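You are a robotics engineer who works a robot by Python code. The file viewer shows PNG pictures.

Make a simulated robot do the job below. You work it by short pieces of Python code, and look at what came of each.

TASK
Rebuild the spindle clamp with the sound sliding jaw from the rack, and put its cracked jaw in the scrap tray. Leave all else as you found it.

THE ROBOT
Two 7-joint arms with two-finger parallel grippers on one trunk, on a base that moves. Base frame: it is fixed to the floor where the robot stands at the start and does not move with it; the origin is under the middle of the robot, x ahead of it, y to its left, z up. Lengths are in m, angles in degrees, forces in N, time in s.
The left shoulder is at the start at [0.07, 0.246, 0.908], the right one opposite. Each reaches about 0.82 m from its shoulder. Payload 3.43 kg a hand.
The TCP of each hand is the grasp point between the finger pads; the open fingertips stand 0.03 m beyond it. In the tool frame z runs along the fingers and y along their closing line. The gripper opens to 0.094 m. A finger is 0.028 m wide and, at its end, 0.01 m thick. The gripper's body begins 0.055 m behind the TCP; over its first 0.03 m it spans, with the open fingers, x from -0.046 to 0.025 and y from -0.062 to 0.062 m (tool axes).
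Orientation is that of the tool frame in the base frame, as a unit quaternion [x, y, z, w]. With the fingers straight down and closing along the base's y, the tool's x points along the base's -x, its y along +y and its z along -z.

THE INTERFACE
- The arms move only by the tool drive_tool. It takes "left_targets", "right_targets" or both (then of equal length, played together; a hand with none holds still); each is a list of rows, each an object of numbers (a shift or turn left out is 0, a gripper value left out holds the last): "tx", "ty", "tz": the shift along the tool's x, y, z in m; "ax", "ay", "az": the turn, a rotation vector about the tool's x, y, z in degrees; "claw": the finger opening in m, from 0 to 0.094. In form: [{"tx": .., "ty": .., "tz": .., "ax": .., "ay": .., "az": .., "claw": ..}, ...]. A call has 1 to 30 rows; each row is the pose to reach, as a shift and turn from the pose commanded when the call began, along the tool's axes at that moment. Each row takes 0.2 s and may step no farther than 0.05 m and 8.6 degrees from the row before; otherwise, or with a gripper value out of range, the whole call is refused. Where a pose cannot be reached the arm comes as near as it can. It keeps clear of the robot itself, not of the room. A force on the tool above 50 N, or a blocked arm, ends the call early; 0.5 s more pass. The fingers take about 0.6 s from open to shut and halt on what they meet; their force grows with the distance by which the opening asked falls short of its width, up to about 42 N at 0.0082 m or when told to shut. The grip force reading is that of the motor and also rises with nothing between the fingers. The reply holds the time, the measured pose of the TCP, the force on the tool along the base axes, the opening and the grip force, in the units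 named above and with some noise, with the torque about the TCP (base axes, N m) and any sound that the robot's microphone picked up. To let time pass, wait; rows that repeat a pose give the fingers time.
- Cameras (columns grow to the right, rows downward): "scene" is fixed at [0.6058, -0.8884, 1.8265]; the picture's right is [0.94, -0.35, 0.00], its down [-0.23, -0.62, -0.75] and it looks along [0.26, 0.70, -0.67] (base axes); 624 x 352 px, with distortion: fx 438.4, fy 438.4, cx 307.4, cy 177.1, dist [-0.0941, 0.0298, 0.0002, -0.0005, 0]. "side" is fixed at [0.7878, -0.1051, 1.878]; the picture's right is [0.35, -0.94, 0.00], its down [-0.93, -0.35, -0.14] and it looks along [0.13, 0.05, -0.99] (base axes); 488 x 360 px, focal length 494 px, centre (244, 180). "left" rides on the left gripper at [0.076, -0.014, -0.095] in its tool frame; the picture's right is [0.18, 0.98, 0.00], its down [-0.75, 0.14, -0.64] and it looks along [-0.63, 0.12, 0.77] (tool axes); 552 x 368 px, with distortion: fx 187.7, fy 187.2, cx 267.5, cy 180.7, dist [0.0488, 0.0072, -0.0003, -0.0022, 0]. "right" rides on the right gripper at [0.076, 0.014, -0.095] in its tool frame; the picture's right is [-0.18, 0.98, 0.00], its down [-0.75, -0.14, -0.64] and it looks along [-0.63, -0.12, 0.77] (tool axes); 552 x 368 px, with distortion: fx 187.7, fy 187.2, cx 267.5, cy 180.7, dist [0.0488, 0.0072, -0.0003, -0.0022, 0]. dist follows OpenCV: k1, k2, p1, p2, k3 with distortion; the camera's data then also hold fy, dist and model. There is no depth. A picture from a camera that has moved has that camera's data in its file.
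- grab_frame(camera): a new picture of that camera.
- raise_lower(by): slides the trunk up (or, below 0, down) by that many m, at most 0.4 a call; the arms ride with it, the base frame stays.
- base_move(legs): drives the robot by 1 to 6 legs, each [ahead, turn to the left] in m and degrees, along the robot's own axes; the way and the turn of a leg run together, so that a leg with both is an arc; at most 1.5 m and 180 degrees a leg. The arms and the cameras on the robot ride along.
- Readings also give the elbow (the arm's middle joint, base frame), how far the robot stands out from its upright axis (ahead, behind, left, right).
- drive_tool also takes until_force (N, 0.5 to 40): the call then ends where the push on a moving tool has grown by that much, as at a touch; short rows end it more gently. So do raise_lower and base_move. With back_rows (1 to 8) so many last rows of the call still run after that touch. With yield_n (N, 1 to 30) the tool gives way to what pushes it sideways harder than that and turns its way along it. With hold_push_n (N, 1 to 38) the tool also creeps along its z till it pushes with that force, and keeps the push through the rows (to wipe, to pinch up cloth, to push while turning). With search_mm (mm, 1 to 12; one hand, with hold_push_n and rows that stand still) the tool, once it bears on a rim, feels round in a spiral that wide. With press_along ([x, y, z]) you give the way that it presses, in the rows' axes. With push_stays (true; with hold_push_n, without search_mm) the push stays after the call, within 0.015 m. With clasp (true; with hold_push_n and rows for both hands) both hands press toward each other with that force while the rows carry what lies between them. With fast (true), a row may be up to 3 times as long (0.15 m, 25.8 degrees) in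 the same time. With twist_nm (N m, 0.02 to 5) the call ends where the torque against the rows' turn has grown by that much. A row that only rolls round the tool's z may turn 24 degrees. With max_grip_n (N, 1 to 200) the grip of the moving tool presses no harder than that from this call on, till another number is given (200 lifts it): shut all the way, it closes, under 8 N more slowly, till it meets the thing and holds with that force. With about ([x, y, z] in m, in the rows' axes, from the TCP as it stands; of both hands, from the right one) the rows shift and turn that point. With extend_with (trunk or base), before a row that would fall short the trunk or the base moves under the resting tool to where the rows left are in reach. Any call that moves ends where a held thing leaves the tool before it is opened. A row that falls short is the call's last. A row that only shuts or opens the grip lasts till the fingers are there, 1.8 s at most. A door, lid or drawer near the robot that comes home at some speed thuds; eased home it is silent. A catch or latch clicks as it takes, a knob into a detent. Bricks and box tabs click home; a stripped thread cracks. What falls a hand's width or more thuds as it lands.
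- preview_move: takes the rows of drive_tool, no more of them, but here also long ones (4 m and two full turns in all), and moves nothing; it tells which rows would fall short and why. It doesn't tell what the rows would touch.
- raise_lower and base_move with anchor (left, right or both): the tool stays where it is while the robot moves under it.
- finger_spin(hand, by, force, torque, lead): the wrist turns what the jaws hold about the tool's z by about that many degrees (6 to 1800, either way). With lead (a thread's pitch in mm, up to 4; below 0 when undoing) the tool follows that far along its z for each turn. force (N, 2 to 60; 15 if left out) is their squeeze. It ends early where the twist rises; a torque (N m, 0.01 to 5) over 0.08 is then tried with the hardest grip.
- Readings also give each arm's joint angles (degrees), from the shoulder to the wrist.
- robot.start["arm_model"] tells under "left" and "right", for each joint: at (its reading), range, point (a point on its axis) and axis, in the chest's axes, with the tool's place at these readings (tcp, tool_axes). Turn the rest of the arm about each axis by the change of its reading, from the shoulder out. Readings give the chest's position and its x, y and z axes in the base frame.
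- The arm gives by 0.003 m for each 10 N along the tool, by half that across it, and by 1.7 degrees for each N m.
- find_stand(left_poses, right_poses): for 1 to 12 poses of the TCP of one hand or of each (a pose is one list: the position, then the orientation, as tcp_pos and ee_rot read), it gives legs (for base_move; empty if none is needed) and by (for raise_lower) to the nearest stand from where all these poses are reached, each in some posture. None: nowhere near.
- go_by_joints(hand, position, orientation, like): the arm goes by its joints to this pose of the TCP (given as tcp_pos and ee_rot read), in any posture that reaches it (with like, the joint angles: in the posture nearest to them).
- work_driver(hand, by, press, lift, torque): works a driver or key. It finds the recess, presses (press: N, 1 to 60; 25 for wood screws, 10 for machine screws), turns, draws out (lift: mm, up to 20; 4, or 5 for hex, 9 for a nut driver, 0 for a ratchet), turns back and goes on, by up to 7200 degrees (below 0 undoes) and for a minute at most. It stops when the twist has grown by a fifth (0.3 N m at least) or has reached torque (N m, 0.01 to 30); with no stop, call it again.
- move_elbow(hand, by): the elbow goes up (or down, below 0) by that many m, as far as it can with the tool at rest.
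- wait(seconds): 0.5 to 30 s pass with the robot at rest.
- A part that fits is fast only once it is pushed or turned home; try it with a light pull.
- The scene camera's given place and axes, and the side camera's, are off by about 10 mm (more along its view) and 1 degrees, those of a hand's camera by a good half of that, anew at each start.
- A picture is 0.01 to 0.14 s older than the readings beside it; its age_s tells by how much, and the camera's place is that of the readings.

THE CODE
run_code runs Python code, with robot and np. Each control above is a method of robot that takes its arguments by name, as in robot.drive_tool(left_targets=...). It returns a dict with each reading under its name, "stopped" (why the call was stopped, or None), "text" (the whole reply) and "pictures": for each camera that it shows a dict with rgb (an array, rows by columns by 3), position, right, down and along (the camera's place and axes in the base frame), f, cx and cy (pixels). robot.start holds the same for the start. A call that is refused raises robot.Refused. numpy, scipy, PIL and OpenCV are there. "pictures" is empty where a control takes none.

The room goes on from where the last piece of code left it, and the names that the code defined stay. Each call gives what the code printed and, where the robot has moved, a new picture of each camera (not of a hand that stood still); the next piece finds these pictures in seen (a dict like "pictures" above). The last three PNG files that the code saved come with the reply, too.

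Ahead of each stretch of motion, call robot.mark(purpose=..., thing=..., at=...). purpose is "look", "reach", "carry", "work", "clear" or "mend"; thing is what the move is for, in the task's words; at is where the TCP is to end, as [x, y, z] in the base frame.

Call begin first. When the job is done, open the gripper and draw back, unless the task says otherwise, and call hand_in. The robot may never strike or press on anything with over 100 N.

Request:
begin()

```text
The code runs in /workdir/runs/start0.
t: 0.0
left_tcp_pos: [0.4922, 0.2955, 1.0199]
left_ee_rot: [0.0, 1.0, 0.0, 0.0]
left_wrist_force: [0.1, 0.6, -0.5]
left_moment: [0.02, 0.0, 0.03]
left_grip_width: 0.0942
left_grasp_force: 0.2
left_joint angles: [168.2, 4.6, -3.0, 78.4, 31.0, -108.7, 31.0]
left_elbow: [0.1588, 0.2712, 1.1845]
right_tcp_pos: [0.4144, -0.0811, 1.0531]
right_ee_rot: [0.0, 1.0, 0.0, -0.001]
right_wrist_force: [-0.1, 0.2, -0.3]
right_moment: [0.01, 0.0, -0.01]
right_grip_width: 0.0941
right_grasp_force: 0.1
right_joint angles: [149.1, 23.1, 69.6, 82.3, 94.3, 130.8, -171.8]
right_elbow: [0.2214, -0.3337, 1.1372]
trunk travel left (down, up): [-0.488, 0.352]
robot x, y, heading: [-0.0003, -0.0011, 0.0]
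stands out: [0.549, 0.272, 0.358, 0.411]
chest position: [0.0001, 0.0004, 0.9084]
chest axes: [[1.0, 0.0, -0.0001], [0.0, 1.0, 0.0], [0.0001, 0.0, 1.0]]
at 0 s; pictures: scene, right, left, side
```

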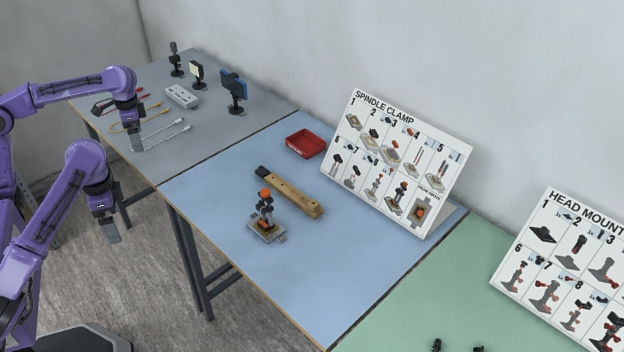

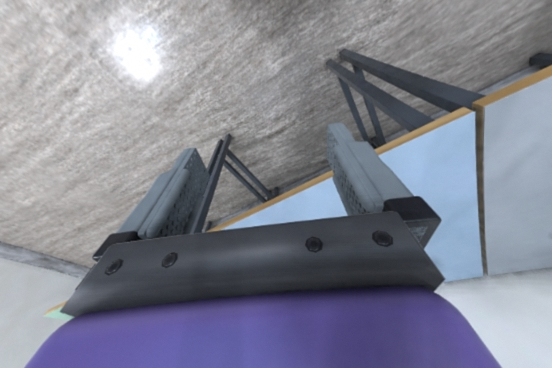

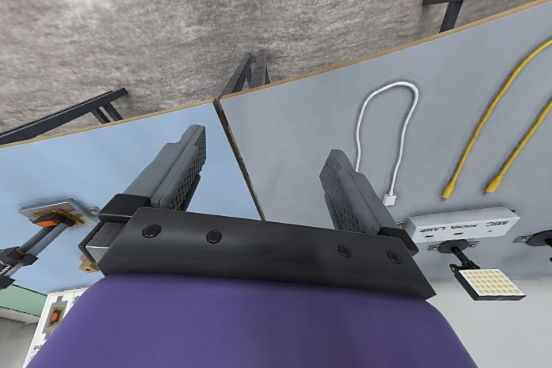

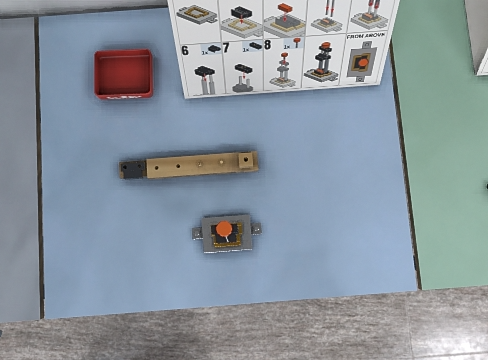

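```python
from PIL import Image
import json
st=robot.start
print(st.keys())
for k,v in st['pictures'].items():
    print(k,{a:(b if a!='rgb' else b.shape) for a,b in v.items()})
print(st['arm_model'])
def crop(im,box,s,name):
    i=Image.fromarray(im).crop(box); i=i.resize((int(i.width*s),int(i.height*s)),Image.LANCZOS); i.save(name)
P=st['pictures']
crop(P['scene']['rgb'],(315,80,480,245),6,'a.png')
crop(P['scene']['rgb'],(230,120,340,255),7,'b.png')
crop(P['side']['rgb'],(100,130,290,270),6,'c.png')
```

```text
dict_keys(['stopped', 'text', 't', 'left_tcp_pos', 'left_ee_rot', 'left_wrist_force', 'left_moment', 'left_grip_width', 'left_grasp_force', 'left_joint angles', 'left_elbow', 'right_tcp_pos', 'right_ee_rot', 'right_wrist_force', 'right_moment', 'right_grip_width', 'right_grasp_force', 'right_joint angles', 'right_elbow', 'trunk travel left (down, up)', 'robot x, y, heading', 'stands out', 'chest position', 'chest axes', 'pictures', 'arm_model'])
scene {'position': array([ 0.6058, -0.8884,  1.8265]), 'right': array([ 0.9365, -0.3506,  0.    ]), 'down': array([-0.2337, -0.6242, -0.7455]), 'along': array([ 0.2614,  0.6982, -0.6665]), 'f': 438.4, 'cx': 307.4, 'cy': 177.1, 'fy': 438.4, 'dist': array([-0.0941,  0.0298,  0.0002, -0.0005,  0.    ]), 'model': 'radial', 'age_s': 0.068, 'rgb': (352, 624, 3)}
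right {'position': array([ 0.3402, -0.0685,  1.1484]), 'right': array([0.1856, 0.9826, 0.002 ]), 'down': array([ 0.7521, -0.1434,  0.6432]), 'along': array([ 0.6323, -0.1179, -0.7658]), 'f': 187.7, 'cx': 267.5, 'cy': 180.7, 'fy': 187.2, 'dist': array([ 0.0488,  0.0072, -0.0003, -0.0022,  0.    ]), 'model': 'radial', 'age_s': 0.076, 'rgb': (368, 552, 3)}
left {'position': array([0.4171, 0.2811, 1.1144]), 'right': array([-1.849e-01,  9.828e-01,  8.000e-04]), 'down': array([0.754 , 0.1413, 0.6415]), 'along': array([ 0.6303,  0.1192, -0.7671]), 'f': 187.7, 'cx': 267.5, 'cy': 180.7, 'fy': 187.2, 'dist': array([ 0.0488,  0.0072, -0.0003, -0.0022,  0.    ]), 'model': 'radial', 'age_s': 0.072, 'rgb': (368, 552, 3)}
side {'position': array([ 0.7878, -0.1051,  1.878 ]), 'right': array([ 0.3527, -0.9358,  0.    ]), 'down': array([-0.926 , -0.349 , -0.1437]), 'along': array([ 0.1345,  0.0507, -0.9896]), 'f': 494.5, 'cx': 244.0, 'cy': 180.0, 'age_s': 0.086, 'rgb': (360, 488, 3)}
{'left': {'at': [168.16, 4.6, -3.04, 78.44, 31.03, -108.74, 31.03], 'range': [[-66.0, 170.0], [-23.0, 147.0], [-147.0, 147.0], [2.0, 144.0], [-164.0, 164.0], [-164.0, 164.0], [-172.0, 172.0]], 'point': [[0.0699, 0.177, 0.0001], [0.0699, 0.2462, 0.0001], [0.0876, 0.2532, 0.0848], [0.158, 0.271, 0.2764], [0.2649, 0.2803, 0.305], [0.4918, 0.2957, 0.3029], [0.4918, 0.2957, 0.2479]], 'axis': [[0.0, -1.0, 0.0], [-0.9788, 0.0, 0.205], [-0.2043, -0.0801, -0.9756], [-0.0683, 0.9954, -0.0675], [-0.9977, -0.0678, 0.0091], [-0.4463, -0.7422, 0.4999], [-0.0002, -0.0002, 1.0]], 'slides': [False, False, False, False, False, False, False], 'tcp': [0.4919, 0.2958, 0.1129], 'tool_axes': [[-1.0, -0.0001, -0.0002], [-0.0001, 1.0, 0.0002], [0.0002, 0.0002, -1.0]]}, 'right': {'at': [149.08, 23.11, 69.61, 82.34, 94.31, 130.85, -171.8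], 'range': [[-66.0, 170.0], [-23.0, 147.0], [-147.0, 147.0], [2.0, 144.0], [-164.0, 164.0], [-164.0, 164.0], [-172.0, 172.0]], 'point': [[0.0699, -0.1771, 0.0001], [0.0699, -0.2463, 0.0001], [0.1109, -0.2804, 0.0686], [0.2212, -0.3344, 0.2326], [0.2916, -0.2635, 0.281], [0.4159, -0.0811, 0.3358], [0.416, -0.0811, 0.2808]], 'axis': [[0.0, -1.0, 0.0], [0.858, 0.0, -0.5137], [0.4725, -0.3926, 0.7891], [-0.734, 0.3204, 0.5989], [0.5466, 0.8021, 0.2407], [-0.1226, 0.8572, -0.5001], [0.0007, 0.0001, -1.0]], 'slides': [False, False, False, False, False, False, False], 'tcp': [0.416, -0.0811, 0.1458], 'tool_axes': [[-1.0, 0.0007, -0.0007], [0.0007, 1.0, 0.0001], [0.0007, 0.0001, -1.0]]}}
at 0 s; pictures: a.png, b.png, c.png
```

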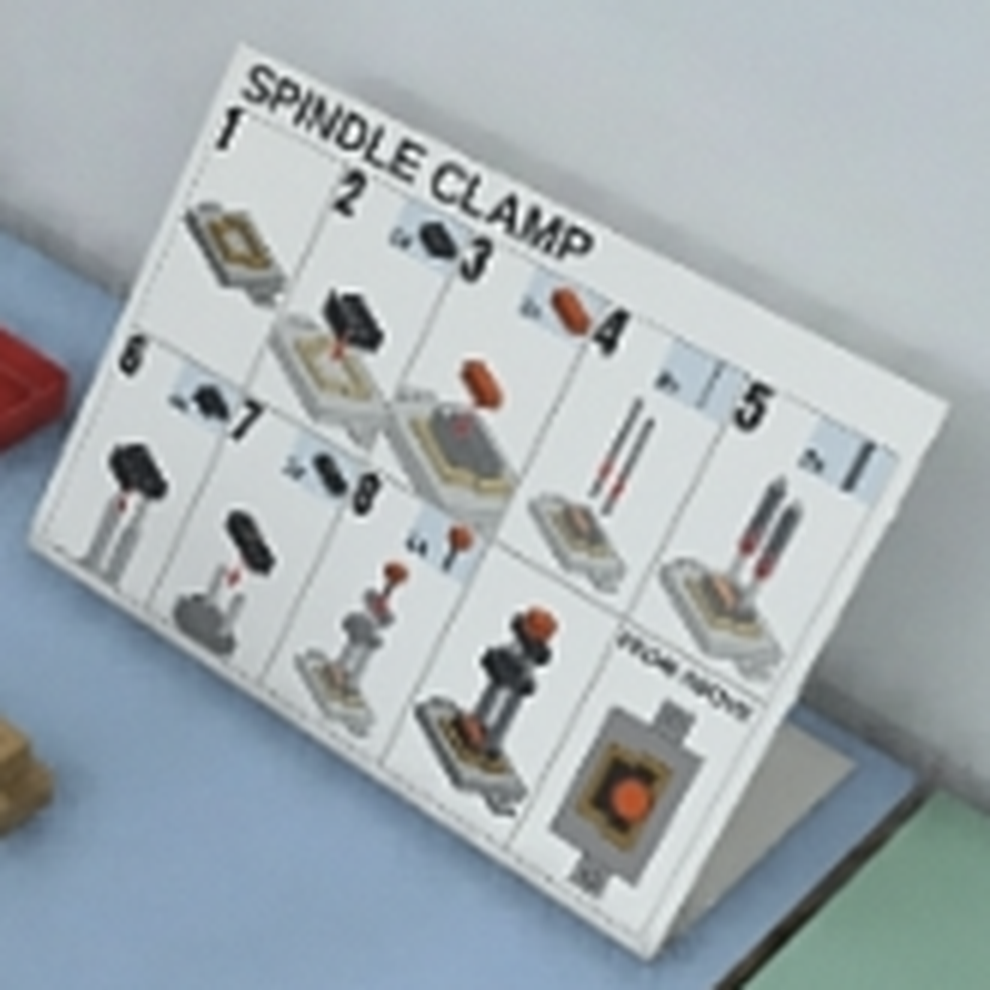

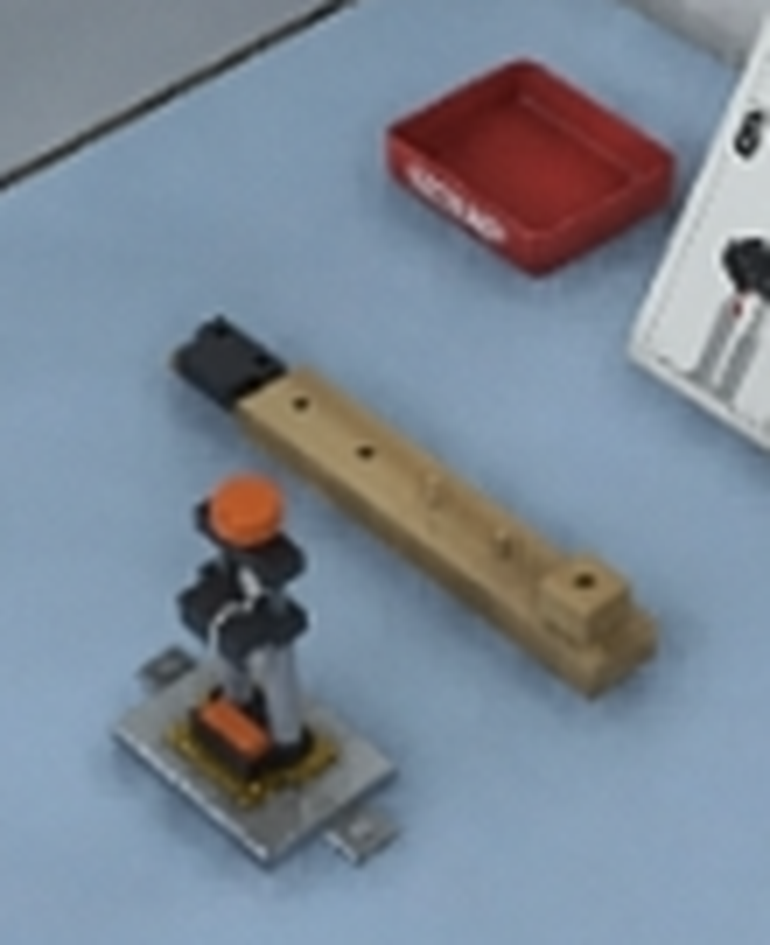

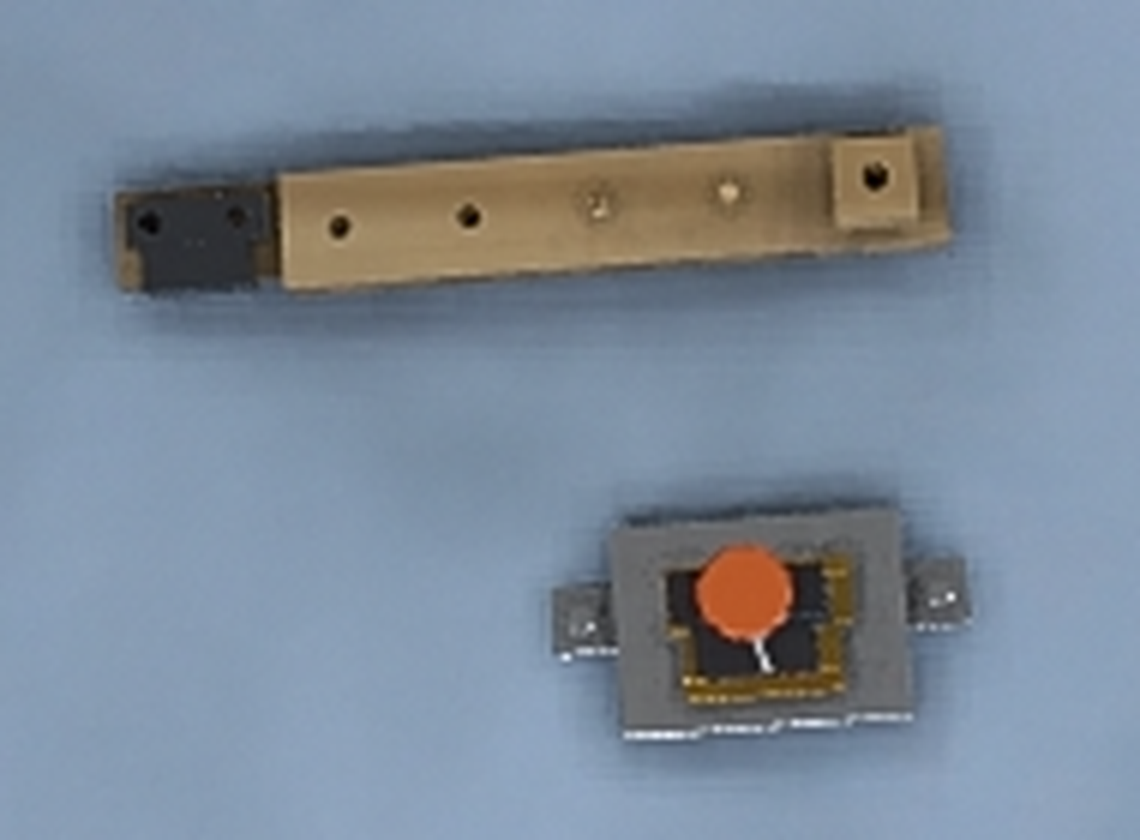

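```python
def avg(cam,n=12):
    ims=[]
    for i in range(n):
        r=robot.grab_frame(camera=cam)
        p=r['pictures'][cam]; ims.append(p['rgb'].astype(float))
    q=dict(p); q['rgb']=np.clip(np.mean(ims,0),0,255).astype(np.uint8); q['ims']=ims
    return q
SC=avg('scene'); SD=avg('side')
print(r['text'] if 'r' in dir() else '')
print(np.std(SC['ims'],0).mean(),np.std(SD['ims'],0).mean())
crop(SC['rgb'],(240,180,295,250),16,'a.png')
crop(SD['rgb'],(170,0,410,105),6,'b.png')
crop(SD['rgb'],(110,140,270,265),8,'c.png')
```

```text
0.7295542868197483 0.7364776940066978
at 0 s; pictures: a.png, b.png, c.png
```

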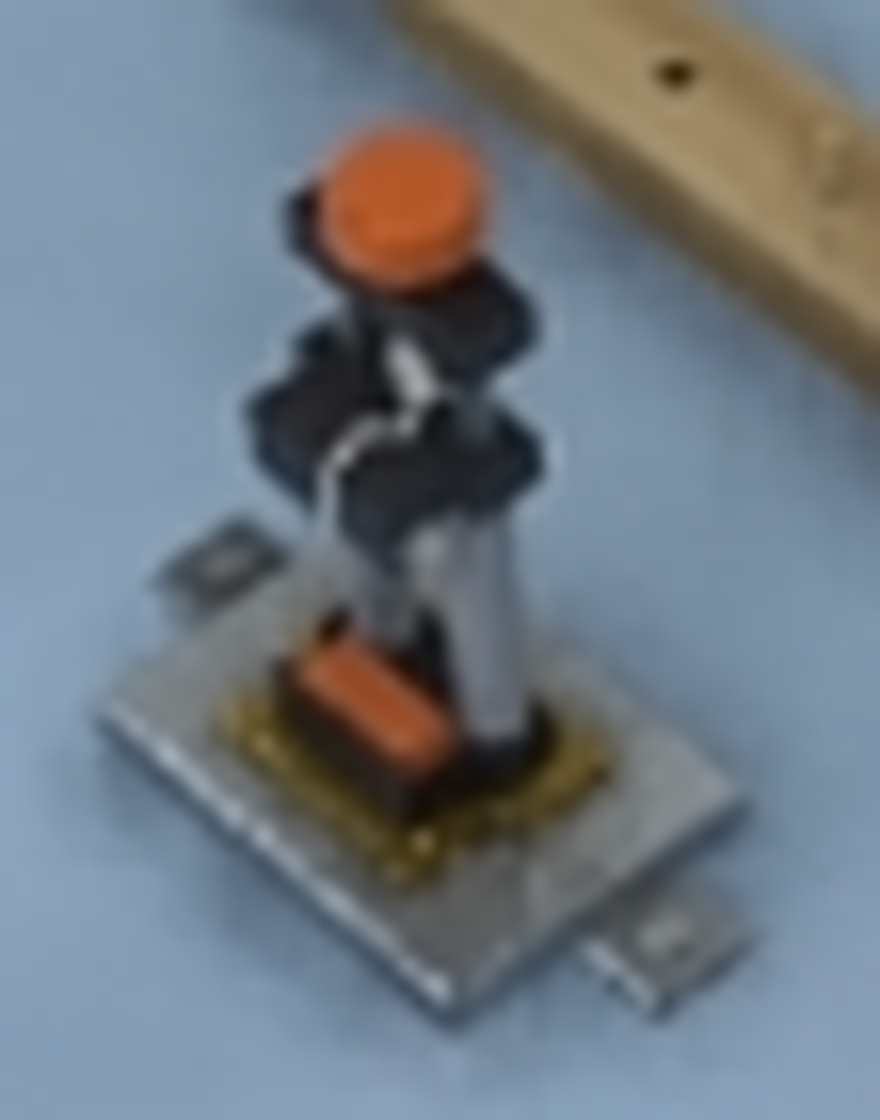

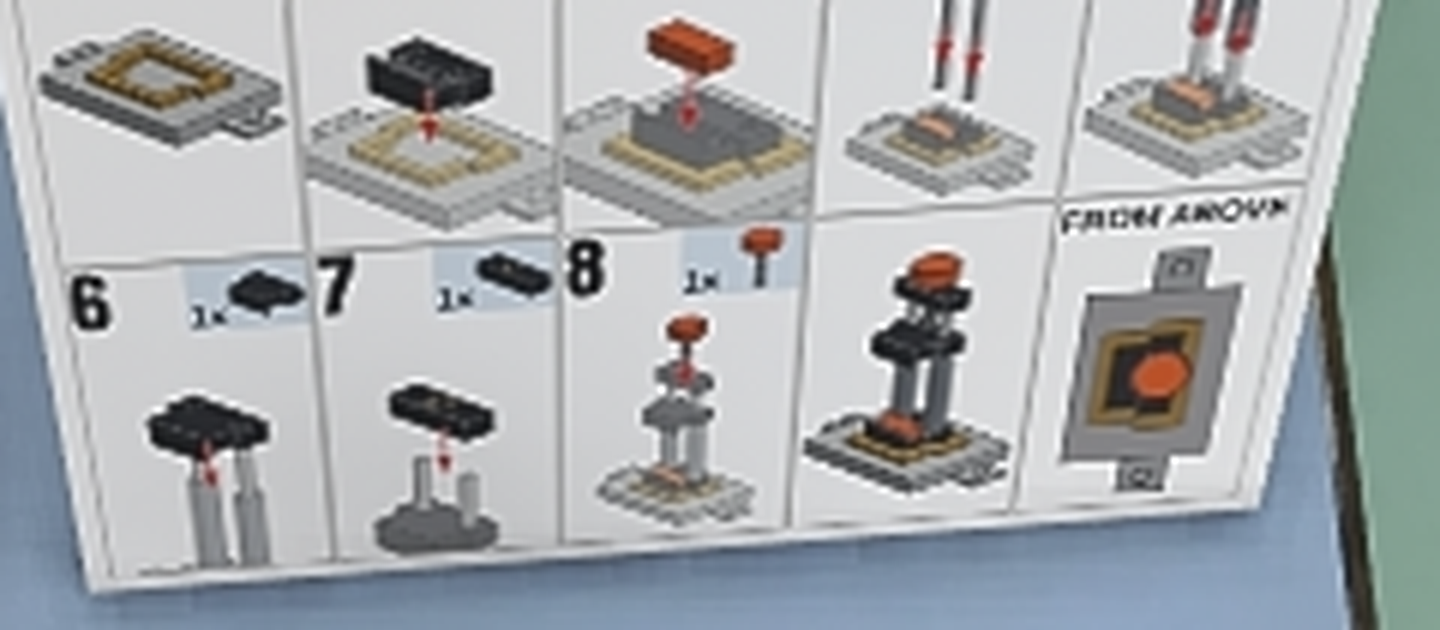

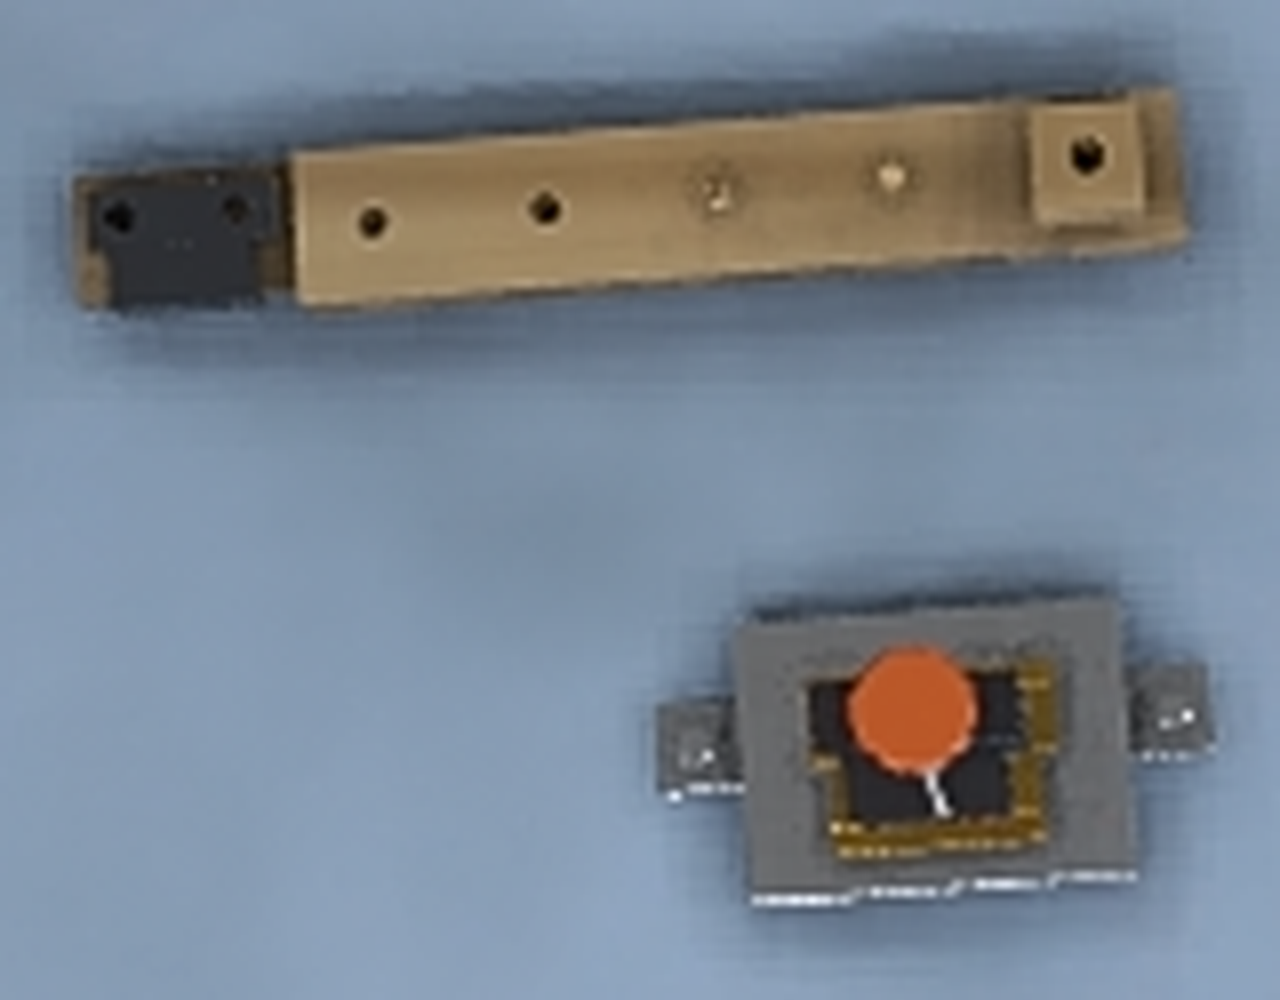

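```python
import cv2
from scipy.spatial.transform import Rotation as Rot
from scipy.optimize import least_squares
np.set_printoptions(precision=4,suppress=True,linewidth=160)
def Kd(p):
    K=np.array([[p['f'],0,p['cx']],[0,p.get('fy',p['f']),p['cy']],[0,0,1.]])
    d=np.array(p.get('dist',np.zeros(5)),float); return K,d
def Rc(p): return np.array([p['right'],p['down'],p['along']],float)
def ray(p,uv):
    K,d=Kd(p)
    n=cv2.undistortPointsIter(np.array([[uv]],float),K,d,None,None,(cv2.TERM_CRITERIA_COUNT|cv2.TERM_CRITERIA_EPS,100,1e-10))[0,0]
    v=Rc(p).T@np.array([n[0],n[1],1]); return np.array(p['position'],float),v/np.linalg.norm(v)
def proj(p,X):
    K,d=Kd(p); X=np.atleast_2d(X).astype(float)
    c=(X-np.array(p['position']))@Rc(p).T
    return cv2.projectPoints(c,np.zeros(3),np.zeros(3),K,d)[0][:,0]
def tri(obs):
    A=np.zeros((3,3));b=np.zeros(3);rs=[]
    for p,uv in obs:
        o,v=ray(p,uv);M=np.eye(3)-np.outer(v,v);A+=M;b+=M@o;rs.append((o,M))
    X=np.linalg.solve(A,b)
    return X,[round(float(np.linalg.norm(M@(X-o))),4) for o,M in rs]
def onz(p,uv,z):
    o,v=ray(p,uv);return o+v*(z-o[2])/v[2]
def c2(x,y,box,s): return (box[0]+x/s-0.5,box[1]+y/s-0.5)
sa=lambda x,y:c2(x,y,(240,180),16); sb=lambda x,y:c2(x,y,(230,120),7); sd=lambda x,y:c2(x,y,(110,140),8)
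pts={'knobtop':(sa(405,190),sd(912,709)),
'plateFL':(sa(98,712),sd(752,903)),'plateFR':(sa(452,1003),sd(1138,878)),'plateBR':(sa(745,792),sd(1120,598)),
'screwL':(sa(222,562),sd(700,748)),'screwR':(sa(668,932),sd(1175,712)),
'hole1':(sb(301,403),sd(373,221)),'hole2':(sb(365,452),sd(546,207)),'blockhole':(sb(585,581),sd(1087,154)),
'jawh1':(sb(220,331),sd(119,215)),'jawh2':(sb(261,361),sd(236,207)),'crackfront':(sa(333,478),sd(945,815)),
'rackFR':(sb(592,675),sd(1188,243))}
for k,(a,b) in pts.items(): print(k,*tri([(SC,a),(SD,b)]))
crop(SD['rgb'],(80,35,170,115),8,'a.png')
crop(SC['rgb'],(245,155,335,230),12,'b.png')
crop(P['left']['rgb'],(0,180,130,310),8,'c.png')
```

```text
knobtop [ 0.8049 -0.0557  1.017 ] [0.0086, 0.0086]
plateFL [ 0.7479 -0.0277  0.88  ] [0.0105, 0.0105]
plateFR [ 0.7881 -0.1157  0.8811] [0.0102, 0.0102]
plateBR [ 0.8516 -0.0869  0.8812] [0.0104, 0.0104]
screwL [ 0.7789 -0.0017  0.8825] [0.0108, 0.0108]
screwR [ 0.8297 -0.1099  0.877 ] [0.0106, 0.0106]
hole1 [0.8745 0.1212 0.8987] [0.0087, 0.0087]
hole2 [0.8929 0.0824 0.8964] [0.0093, 0.0093]
blockhole [ 0.9507 -0.0412  0.9114] [0.0095, 0.0095]
jawh1 [0.8535 0.1812 0.8997] [0.0086, 0.0086]
jawh2 [0.8656 0.1546 0.8993] [0.0087, 0.0087]
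crackfront [ 0.7858 -0.0685  0.9671] [0.0093, 0.0093]
rackFR [ 0.9425 -0.0717  0.8872] [0.0096, 0.0096]
at 0 s; pictures: a.png, b.png, c.png
```

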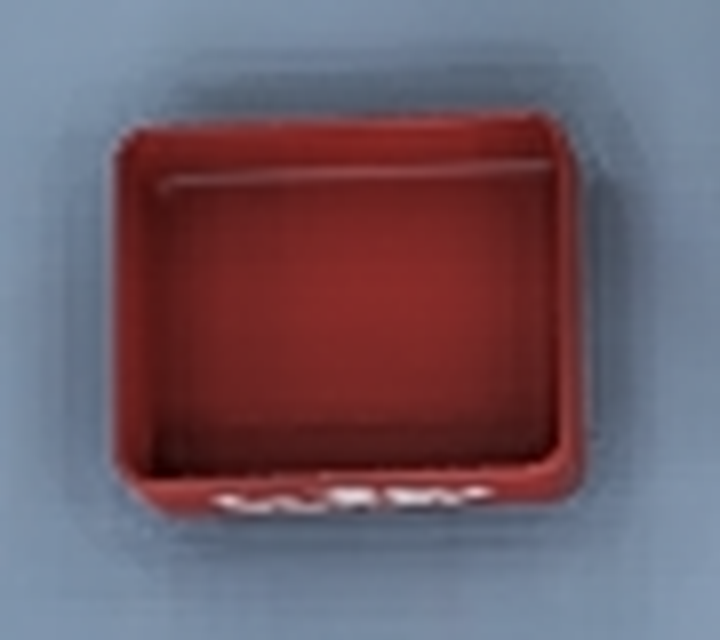

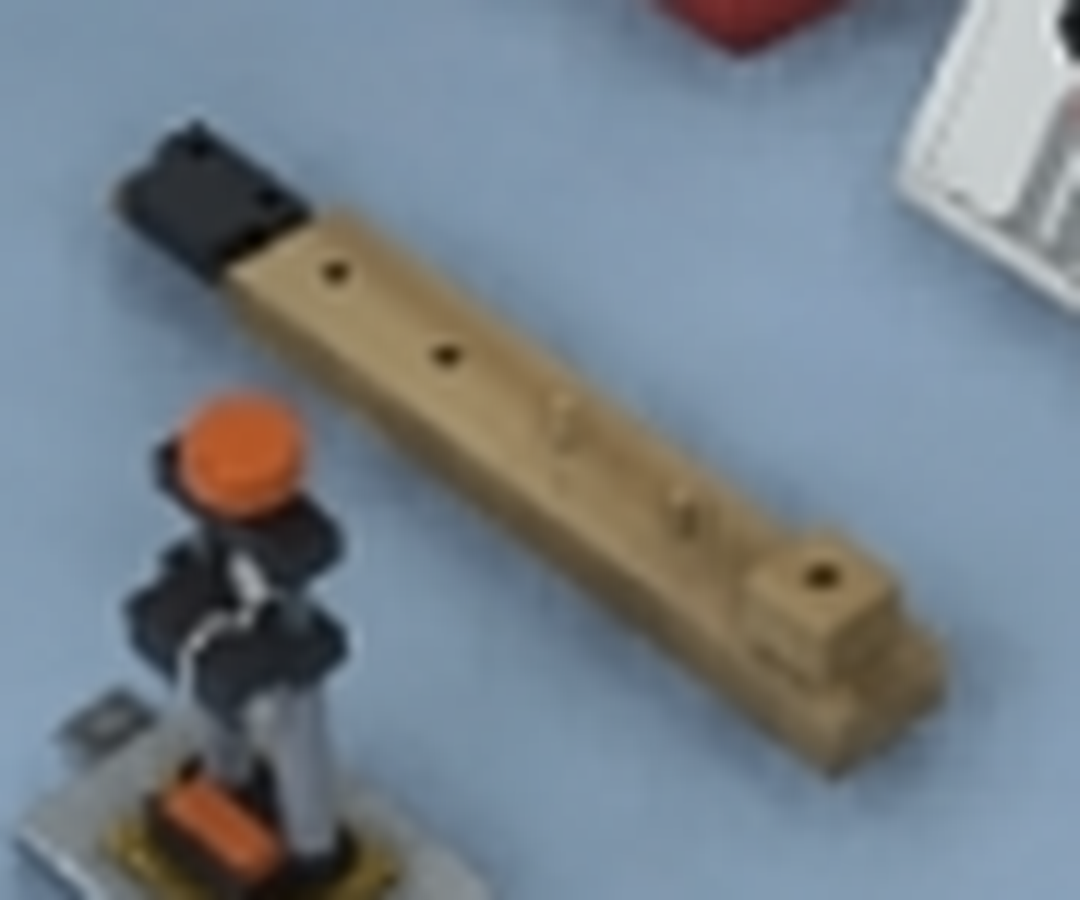

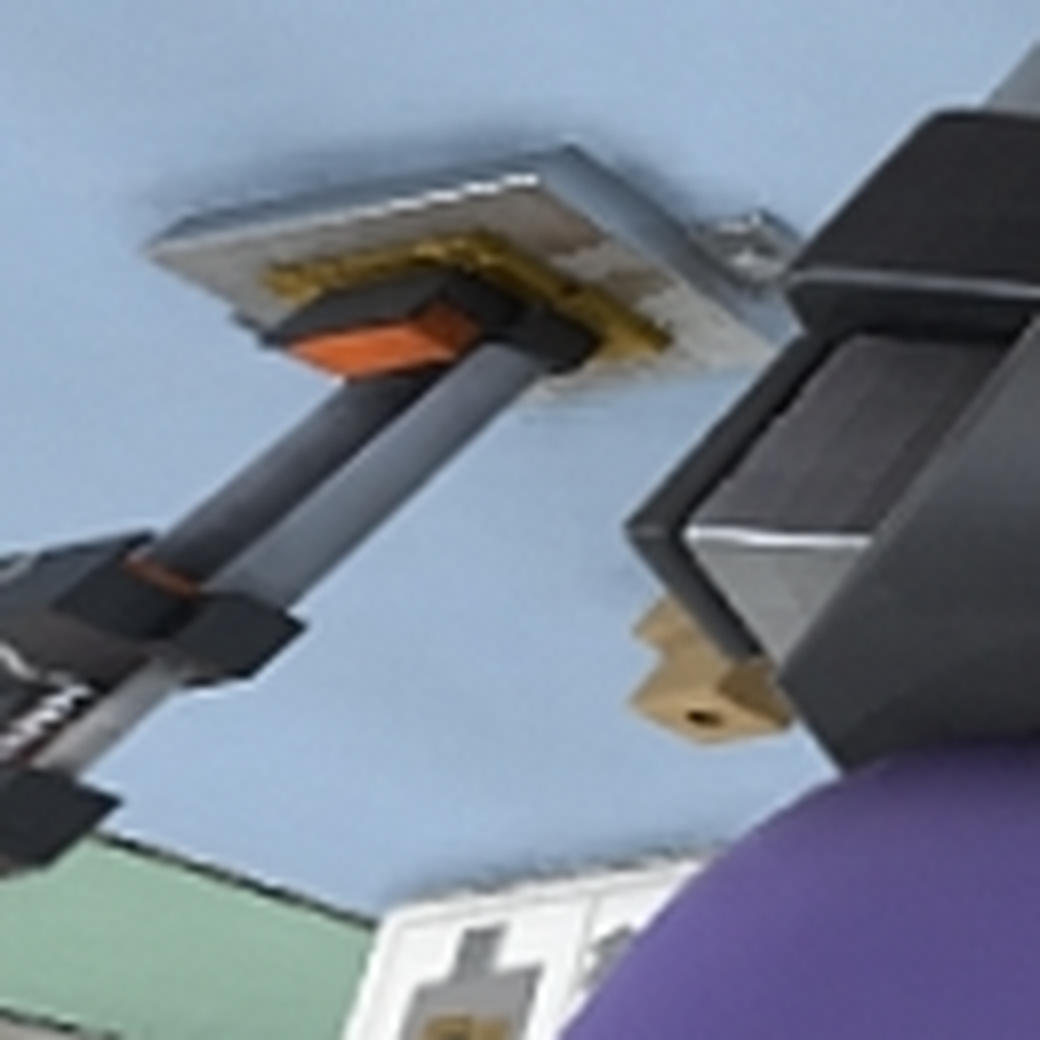

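```python
r=robot.grab_frame(camera='left'); print(r.keys()); print(r['text'])
ps=[robot.grab_frame(camera='left')['pictures']['left'] for i in range(8)]
print(np.array([p['position'] for p in ps])); print(np.array([p['along'] for p in ps]))
for nm,a,b in [('tableFL',(157,188),(42,318)),('tableFR',(327,349),(417,289)),('tableBL',(299,110),(37,16)),('trayFL',sb(388,135),c2(118,470,(80,35),8)),('trayFR',sb(537,240),c2(568,470,(80,35),8)),('trayBR',sb(675,165),c2(560,115,(80,35),8)),('trayBL',sb(525,60),c2(120,135,(80,35),8)),('boardFL',sb(630,360),(185,98)),('boardFR',(423,239),(379,84))]:
    print(nm,*tri([(SC,a),(SD,b)]))
crop(SD['rgb'],(230,30,345,95),13,'a.png')
crop(SC['rgb'],(0,40,220,352),3.5,'b.png')
crop(SC['rgb'],(355,150,425,220),14,'c.png')
```

```text
dict_keys(['stopped', 'text', 'taken', 'pictures'])
taken
[[0.4171 0.2811 1.1144]
 [0.4171 0.2811 1.1144]
 [0.4171 0.2811 1.1144]
 [0.4171 0.2811 1.1144]
 [0.4171 0.2811 1.1144]
 [0.4171 0.2811 1.1144]
 [0.4171 0.2811 1.1144]
 [0.4171 0.2811 1.1144]]
[[ 0.6303  0.1192 -0.7671]
 [ 0.6303  0.1192 -0.7671]
 [ 0.6303  0.1192 -0.7671]
 [ 0.6303  0.1192 -0.7671]
 [ 0.6303  0.1192 -0.7671]
 [ 0.6303  0.1192 -0.7671]
 [ 0.6303  0.1192 -0.7671]
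 [ 0.6303  0.1192 -0.7671]]
tableFL [0.518  0.2243 0.8745] [0.0085, 0.0085]
tableFR [ 0.8296 -0.4546  0.86  ] [0.0121, 0.0121]
tableBL [1.0933 0.4889 0.8769] [0.0068, 0.0068]
trayFL [0.9729 0.2963 0.9019] [0.0074, 0.0074]
trayFR [1.0123 0.1875 0.9055] [0.0077, 0.0077]
trayBR [1.101  0.2273 0.8992] [0.0082, 0.0082]
trayBL [1.0566 0.3294 0.9049] [0.0058, 0.0058]
boardFL [1.0362 0.1255 0.8726] [0.0076, 0.0076]
boardFR [ 1.2095 -0.2467  0.8666] [0.0095, 0.0095]
at 0 s; pictures: a.png, b.png, c.png
```

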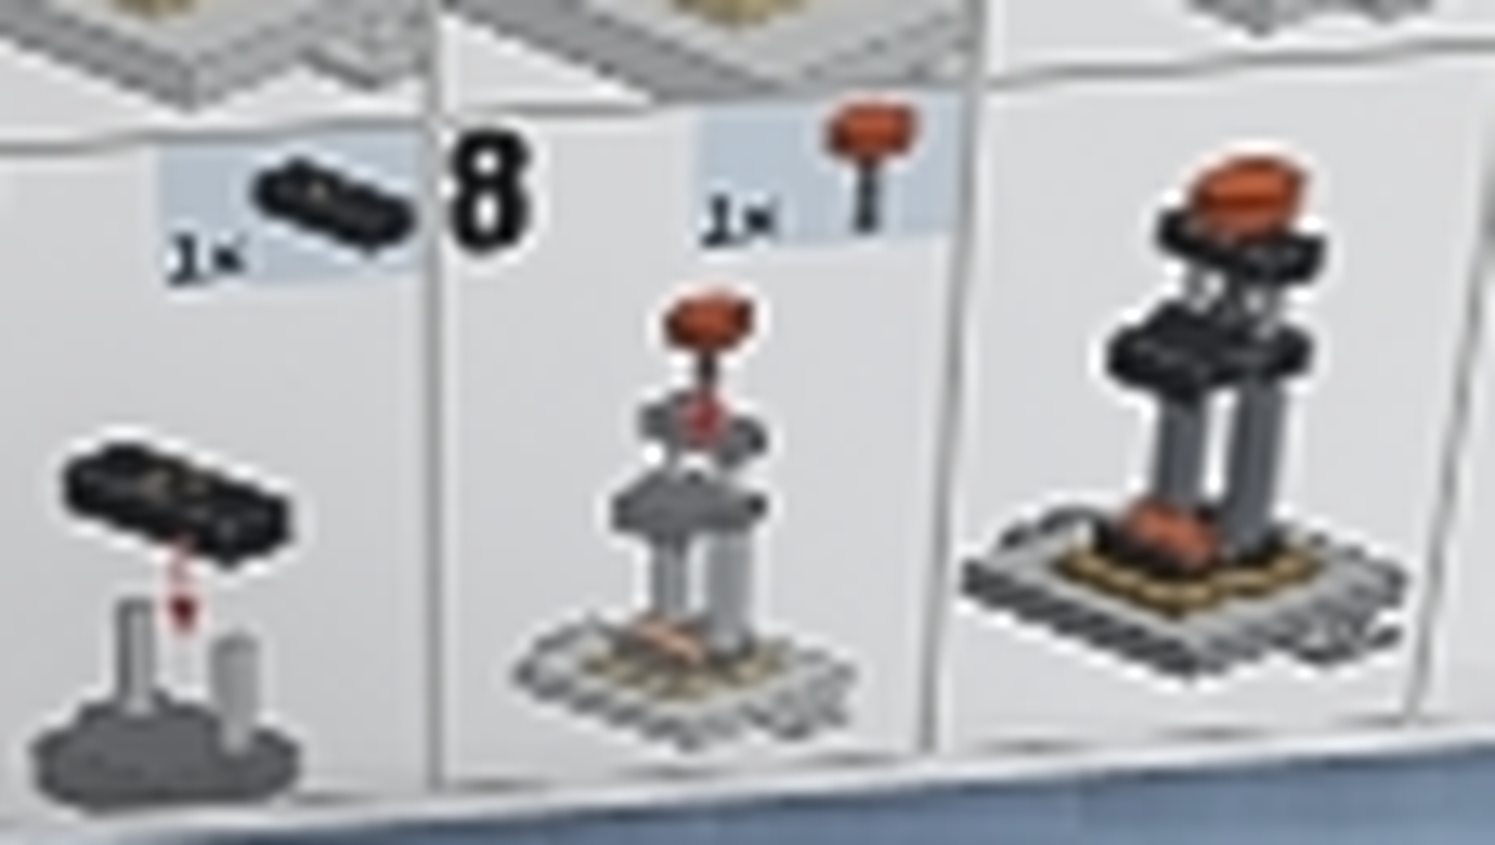

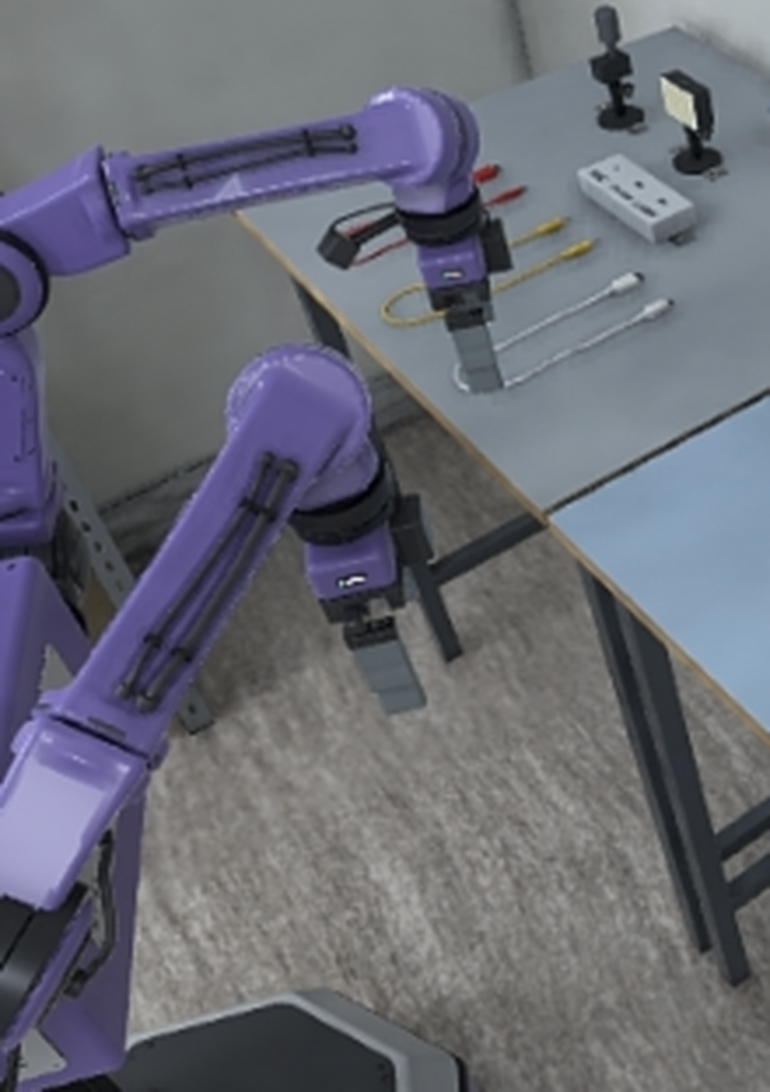

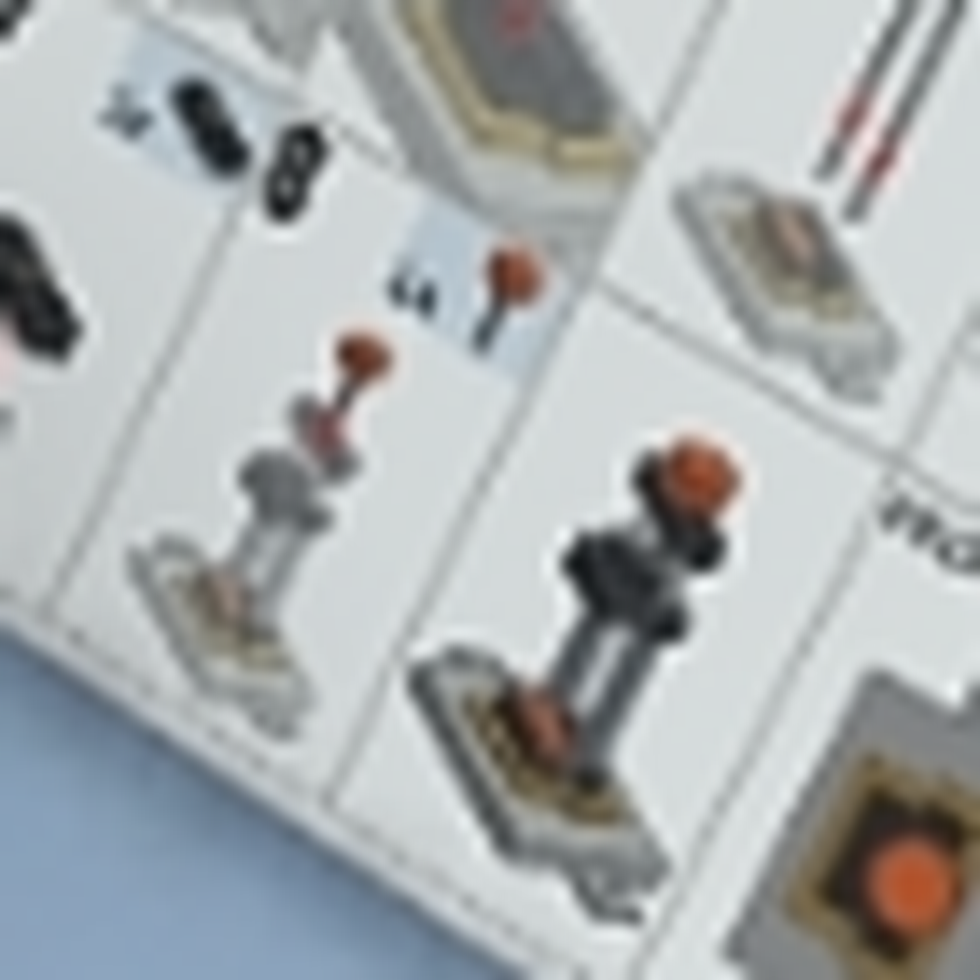

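```python
AM=st['arm_model']
def fk(h,q):
    m=AM[h]; Rm=np.eye(3); t=np.zeros(3); pts=[]
    for a0,p,ax,qi in zip(m['at'],m['point'],m['axis'],q):
        p=np.array(p);ax=np.array(ax)/np.linalg.norm(ax)
        pts.append(Rm@p+t)
        Ri=Rot.from_rotvec(ax*np.radians(qi-a0)).as_matrix()
        t=Rm@(p-Ri@p)+t; Rm=Rm@Ri
    return Rm@np.array(m['tcp'])+t, Rm@np.array(m['tool_axes']).T, pts
def Rz(d): return Rot.from_euler('z',d,degrees=True).as_matrix()
R0=np.diag([-1.,1,-1])
def Rdown(yaw): return Rz(yaw)@R0
TH=24.6; U=Rz(TH)[:,0]; V=Rz(TH)[:,1]; Z=np.array([0,0,1.])
def W(u,v,z): return u*U+v*V+z*Z
def uvz(X): return np.array(X)@Rz(TH)
def ik(h,p,Rm,stand,q0,w=0.002):
    x,y,hd,zc=stand; pc=Rz(hd).T@(p-np.array([x,y,zc])); Rcg=Rz(hd).T@Rm
    rg=np.array(AM[h]['range']); q0=np.clip(q0,rg[:,0]+1,rg[:,1]-1)
    def f(q):
        a,b,_=fk(h,q); return np.r_[(a-pc)*10,Rot.from_matrix(b@Rcg.T).as_rotvec(),w*np.radians(q-q0)]
    s=least_squares(f,q0,bounds=(rg[:,0],rg[:,1])); e=f(s.x)
    return s.x,np.linalg.norm(e[:3])/10,np.degrees(np.linalg.norm(e[3:6]))
cb=lambda x,y:c2(x,y,(0,40),3.5)
print('leg',uvz(onz(SC,cb(737,980),0)),uvz(onz(SC,cb(703,950),0)), onz(SC,cb(737,980),0))
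print('shelf foot',onz(SC,cb(200,730),0))
for z in (0.2,0.25,0.3): print('base',z,onz(SC,cb(320,992),z),onz(SC,cb(460,1055),z))
def ony(p,uv,y):
    o,v=ray(p,uv);return o+v*(y-o[1])/v[1]
for y in (-0.1,0,0.1): print('trunk',y,ony(SC,cb(150,800),y),ony(SC,cb(125,1060),y),ony(SC,cb(40,560),y),ony(SC,cb(85,530),y))
for k,(a,b) in pts.items(): print(k,uvz(tri([(SC,a),(SD,b)])[0]))
```

```text
leg [0.6095 0.0027 0.    ] [0.6035 0.0716 0.    ] [0.5531 0.2562 0.    ]
shelf foot [-0.1561  0.9609  0.    ]
base 0.2 [0.0845 0.2801 0.2   ] [0.2382 0.1422 0.2   ]
base 0.25 [0.1005 0.2442 0.25  ] [0.2495 0.1105 0.25  ]
base 0.3 [0.1165 0.2083 0.3   ] [0.2608 0.0788 0.3   ]
trunk -0.1 [ 0.2283 -0.1     0.9947] [ 0.0975 -0.1     0.7128] [ 0.2516 -0.1     1.2159] [ 0.2826 -0.1     1.2299]
trunk 0 [0.1804 0.     0.8892] [0.033  0.     0.5715] [ 0.2067 -0.      1.1385] [0.2416 0.     1.1543]
trunk 0.1 [0.1325 0.1    0.7837] [-0.0315  0.1     0.4303] [0.1617 0.1    1.061 ] [0.2006 0.1    1.0786]
knobtop [ 0.7087 -0.3857  1.017 ]
plateFL [ 0.6685 -0.3365  0.88  ]
plateFR [ 0.6684 -0.4333  0.8811]
plateBR [ 0.7382 -0.4335  0.8812]
screwL [ 0.7075 -0.3257  0.8825]
screwR [ 0.7087 -0.4453  0.877 ]
hole1 [ 0.8456 -0.2539  0.8987]
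hole2 [ 0.8462 -0.2968  0.8964]
blockhole [ 0.8473 -0.4332  0.9114]
jawh1 [ 0.8515 -0.1906  0.8997]
jawh2 [ 0.8514 -0.2198  0.8993]
crackfront [ 0.686  -0.3894  0.9671]
rackFR [ 0.8271 -0.4575  0.8872]
at 0 s; pictures: none, as the robot has not moved
```

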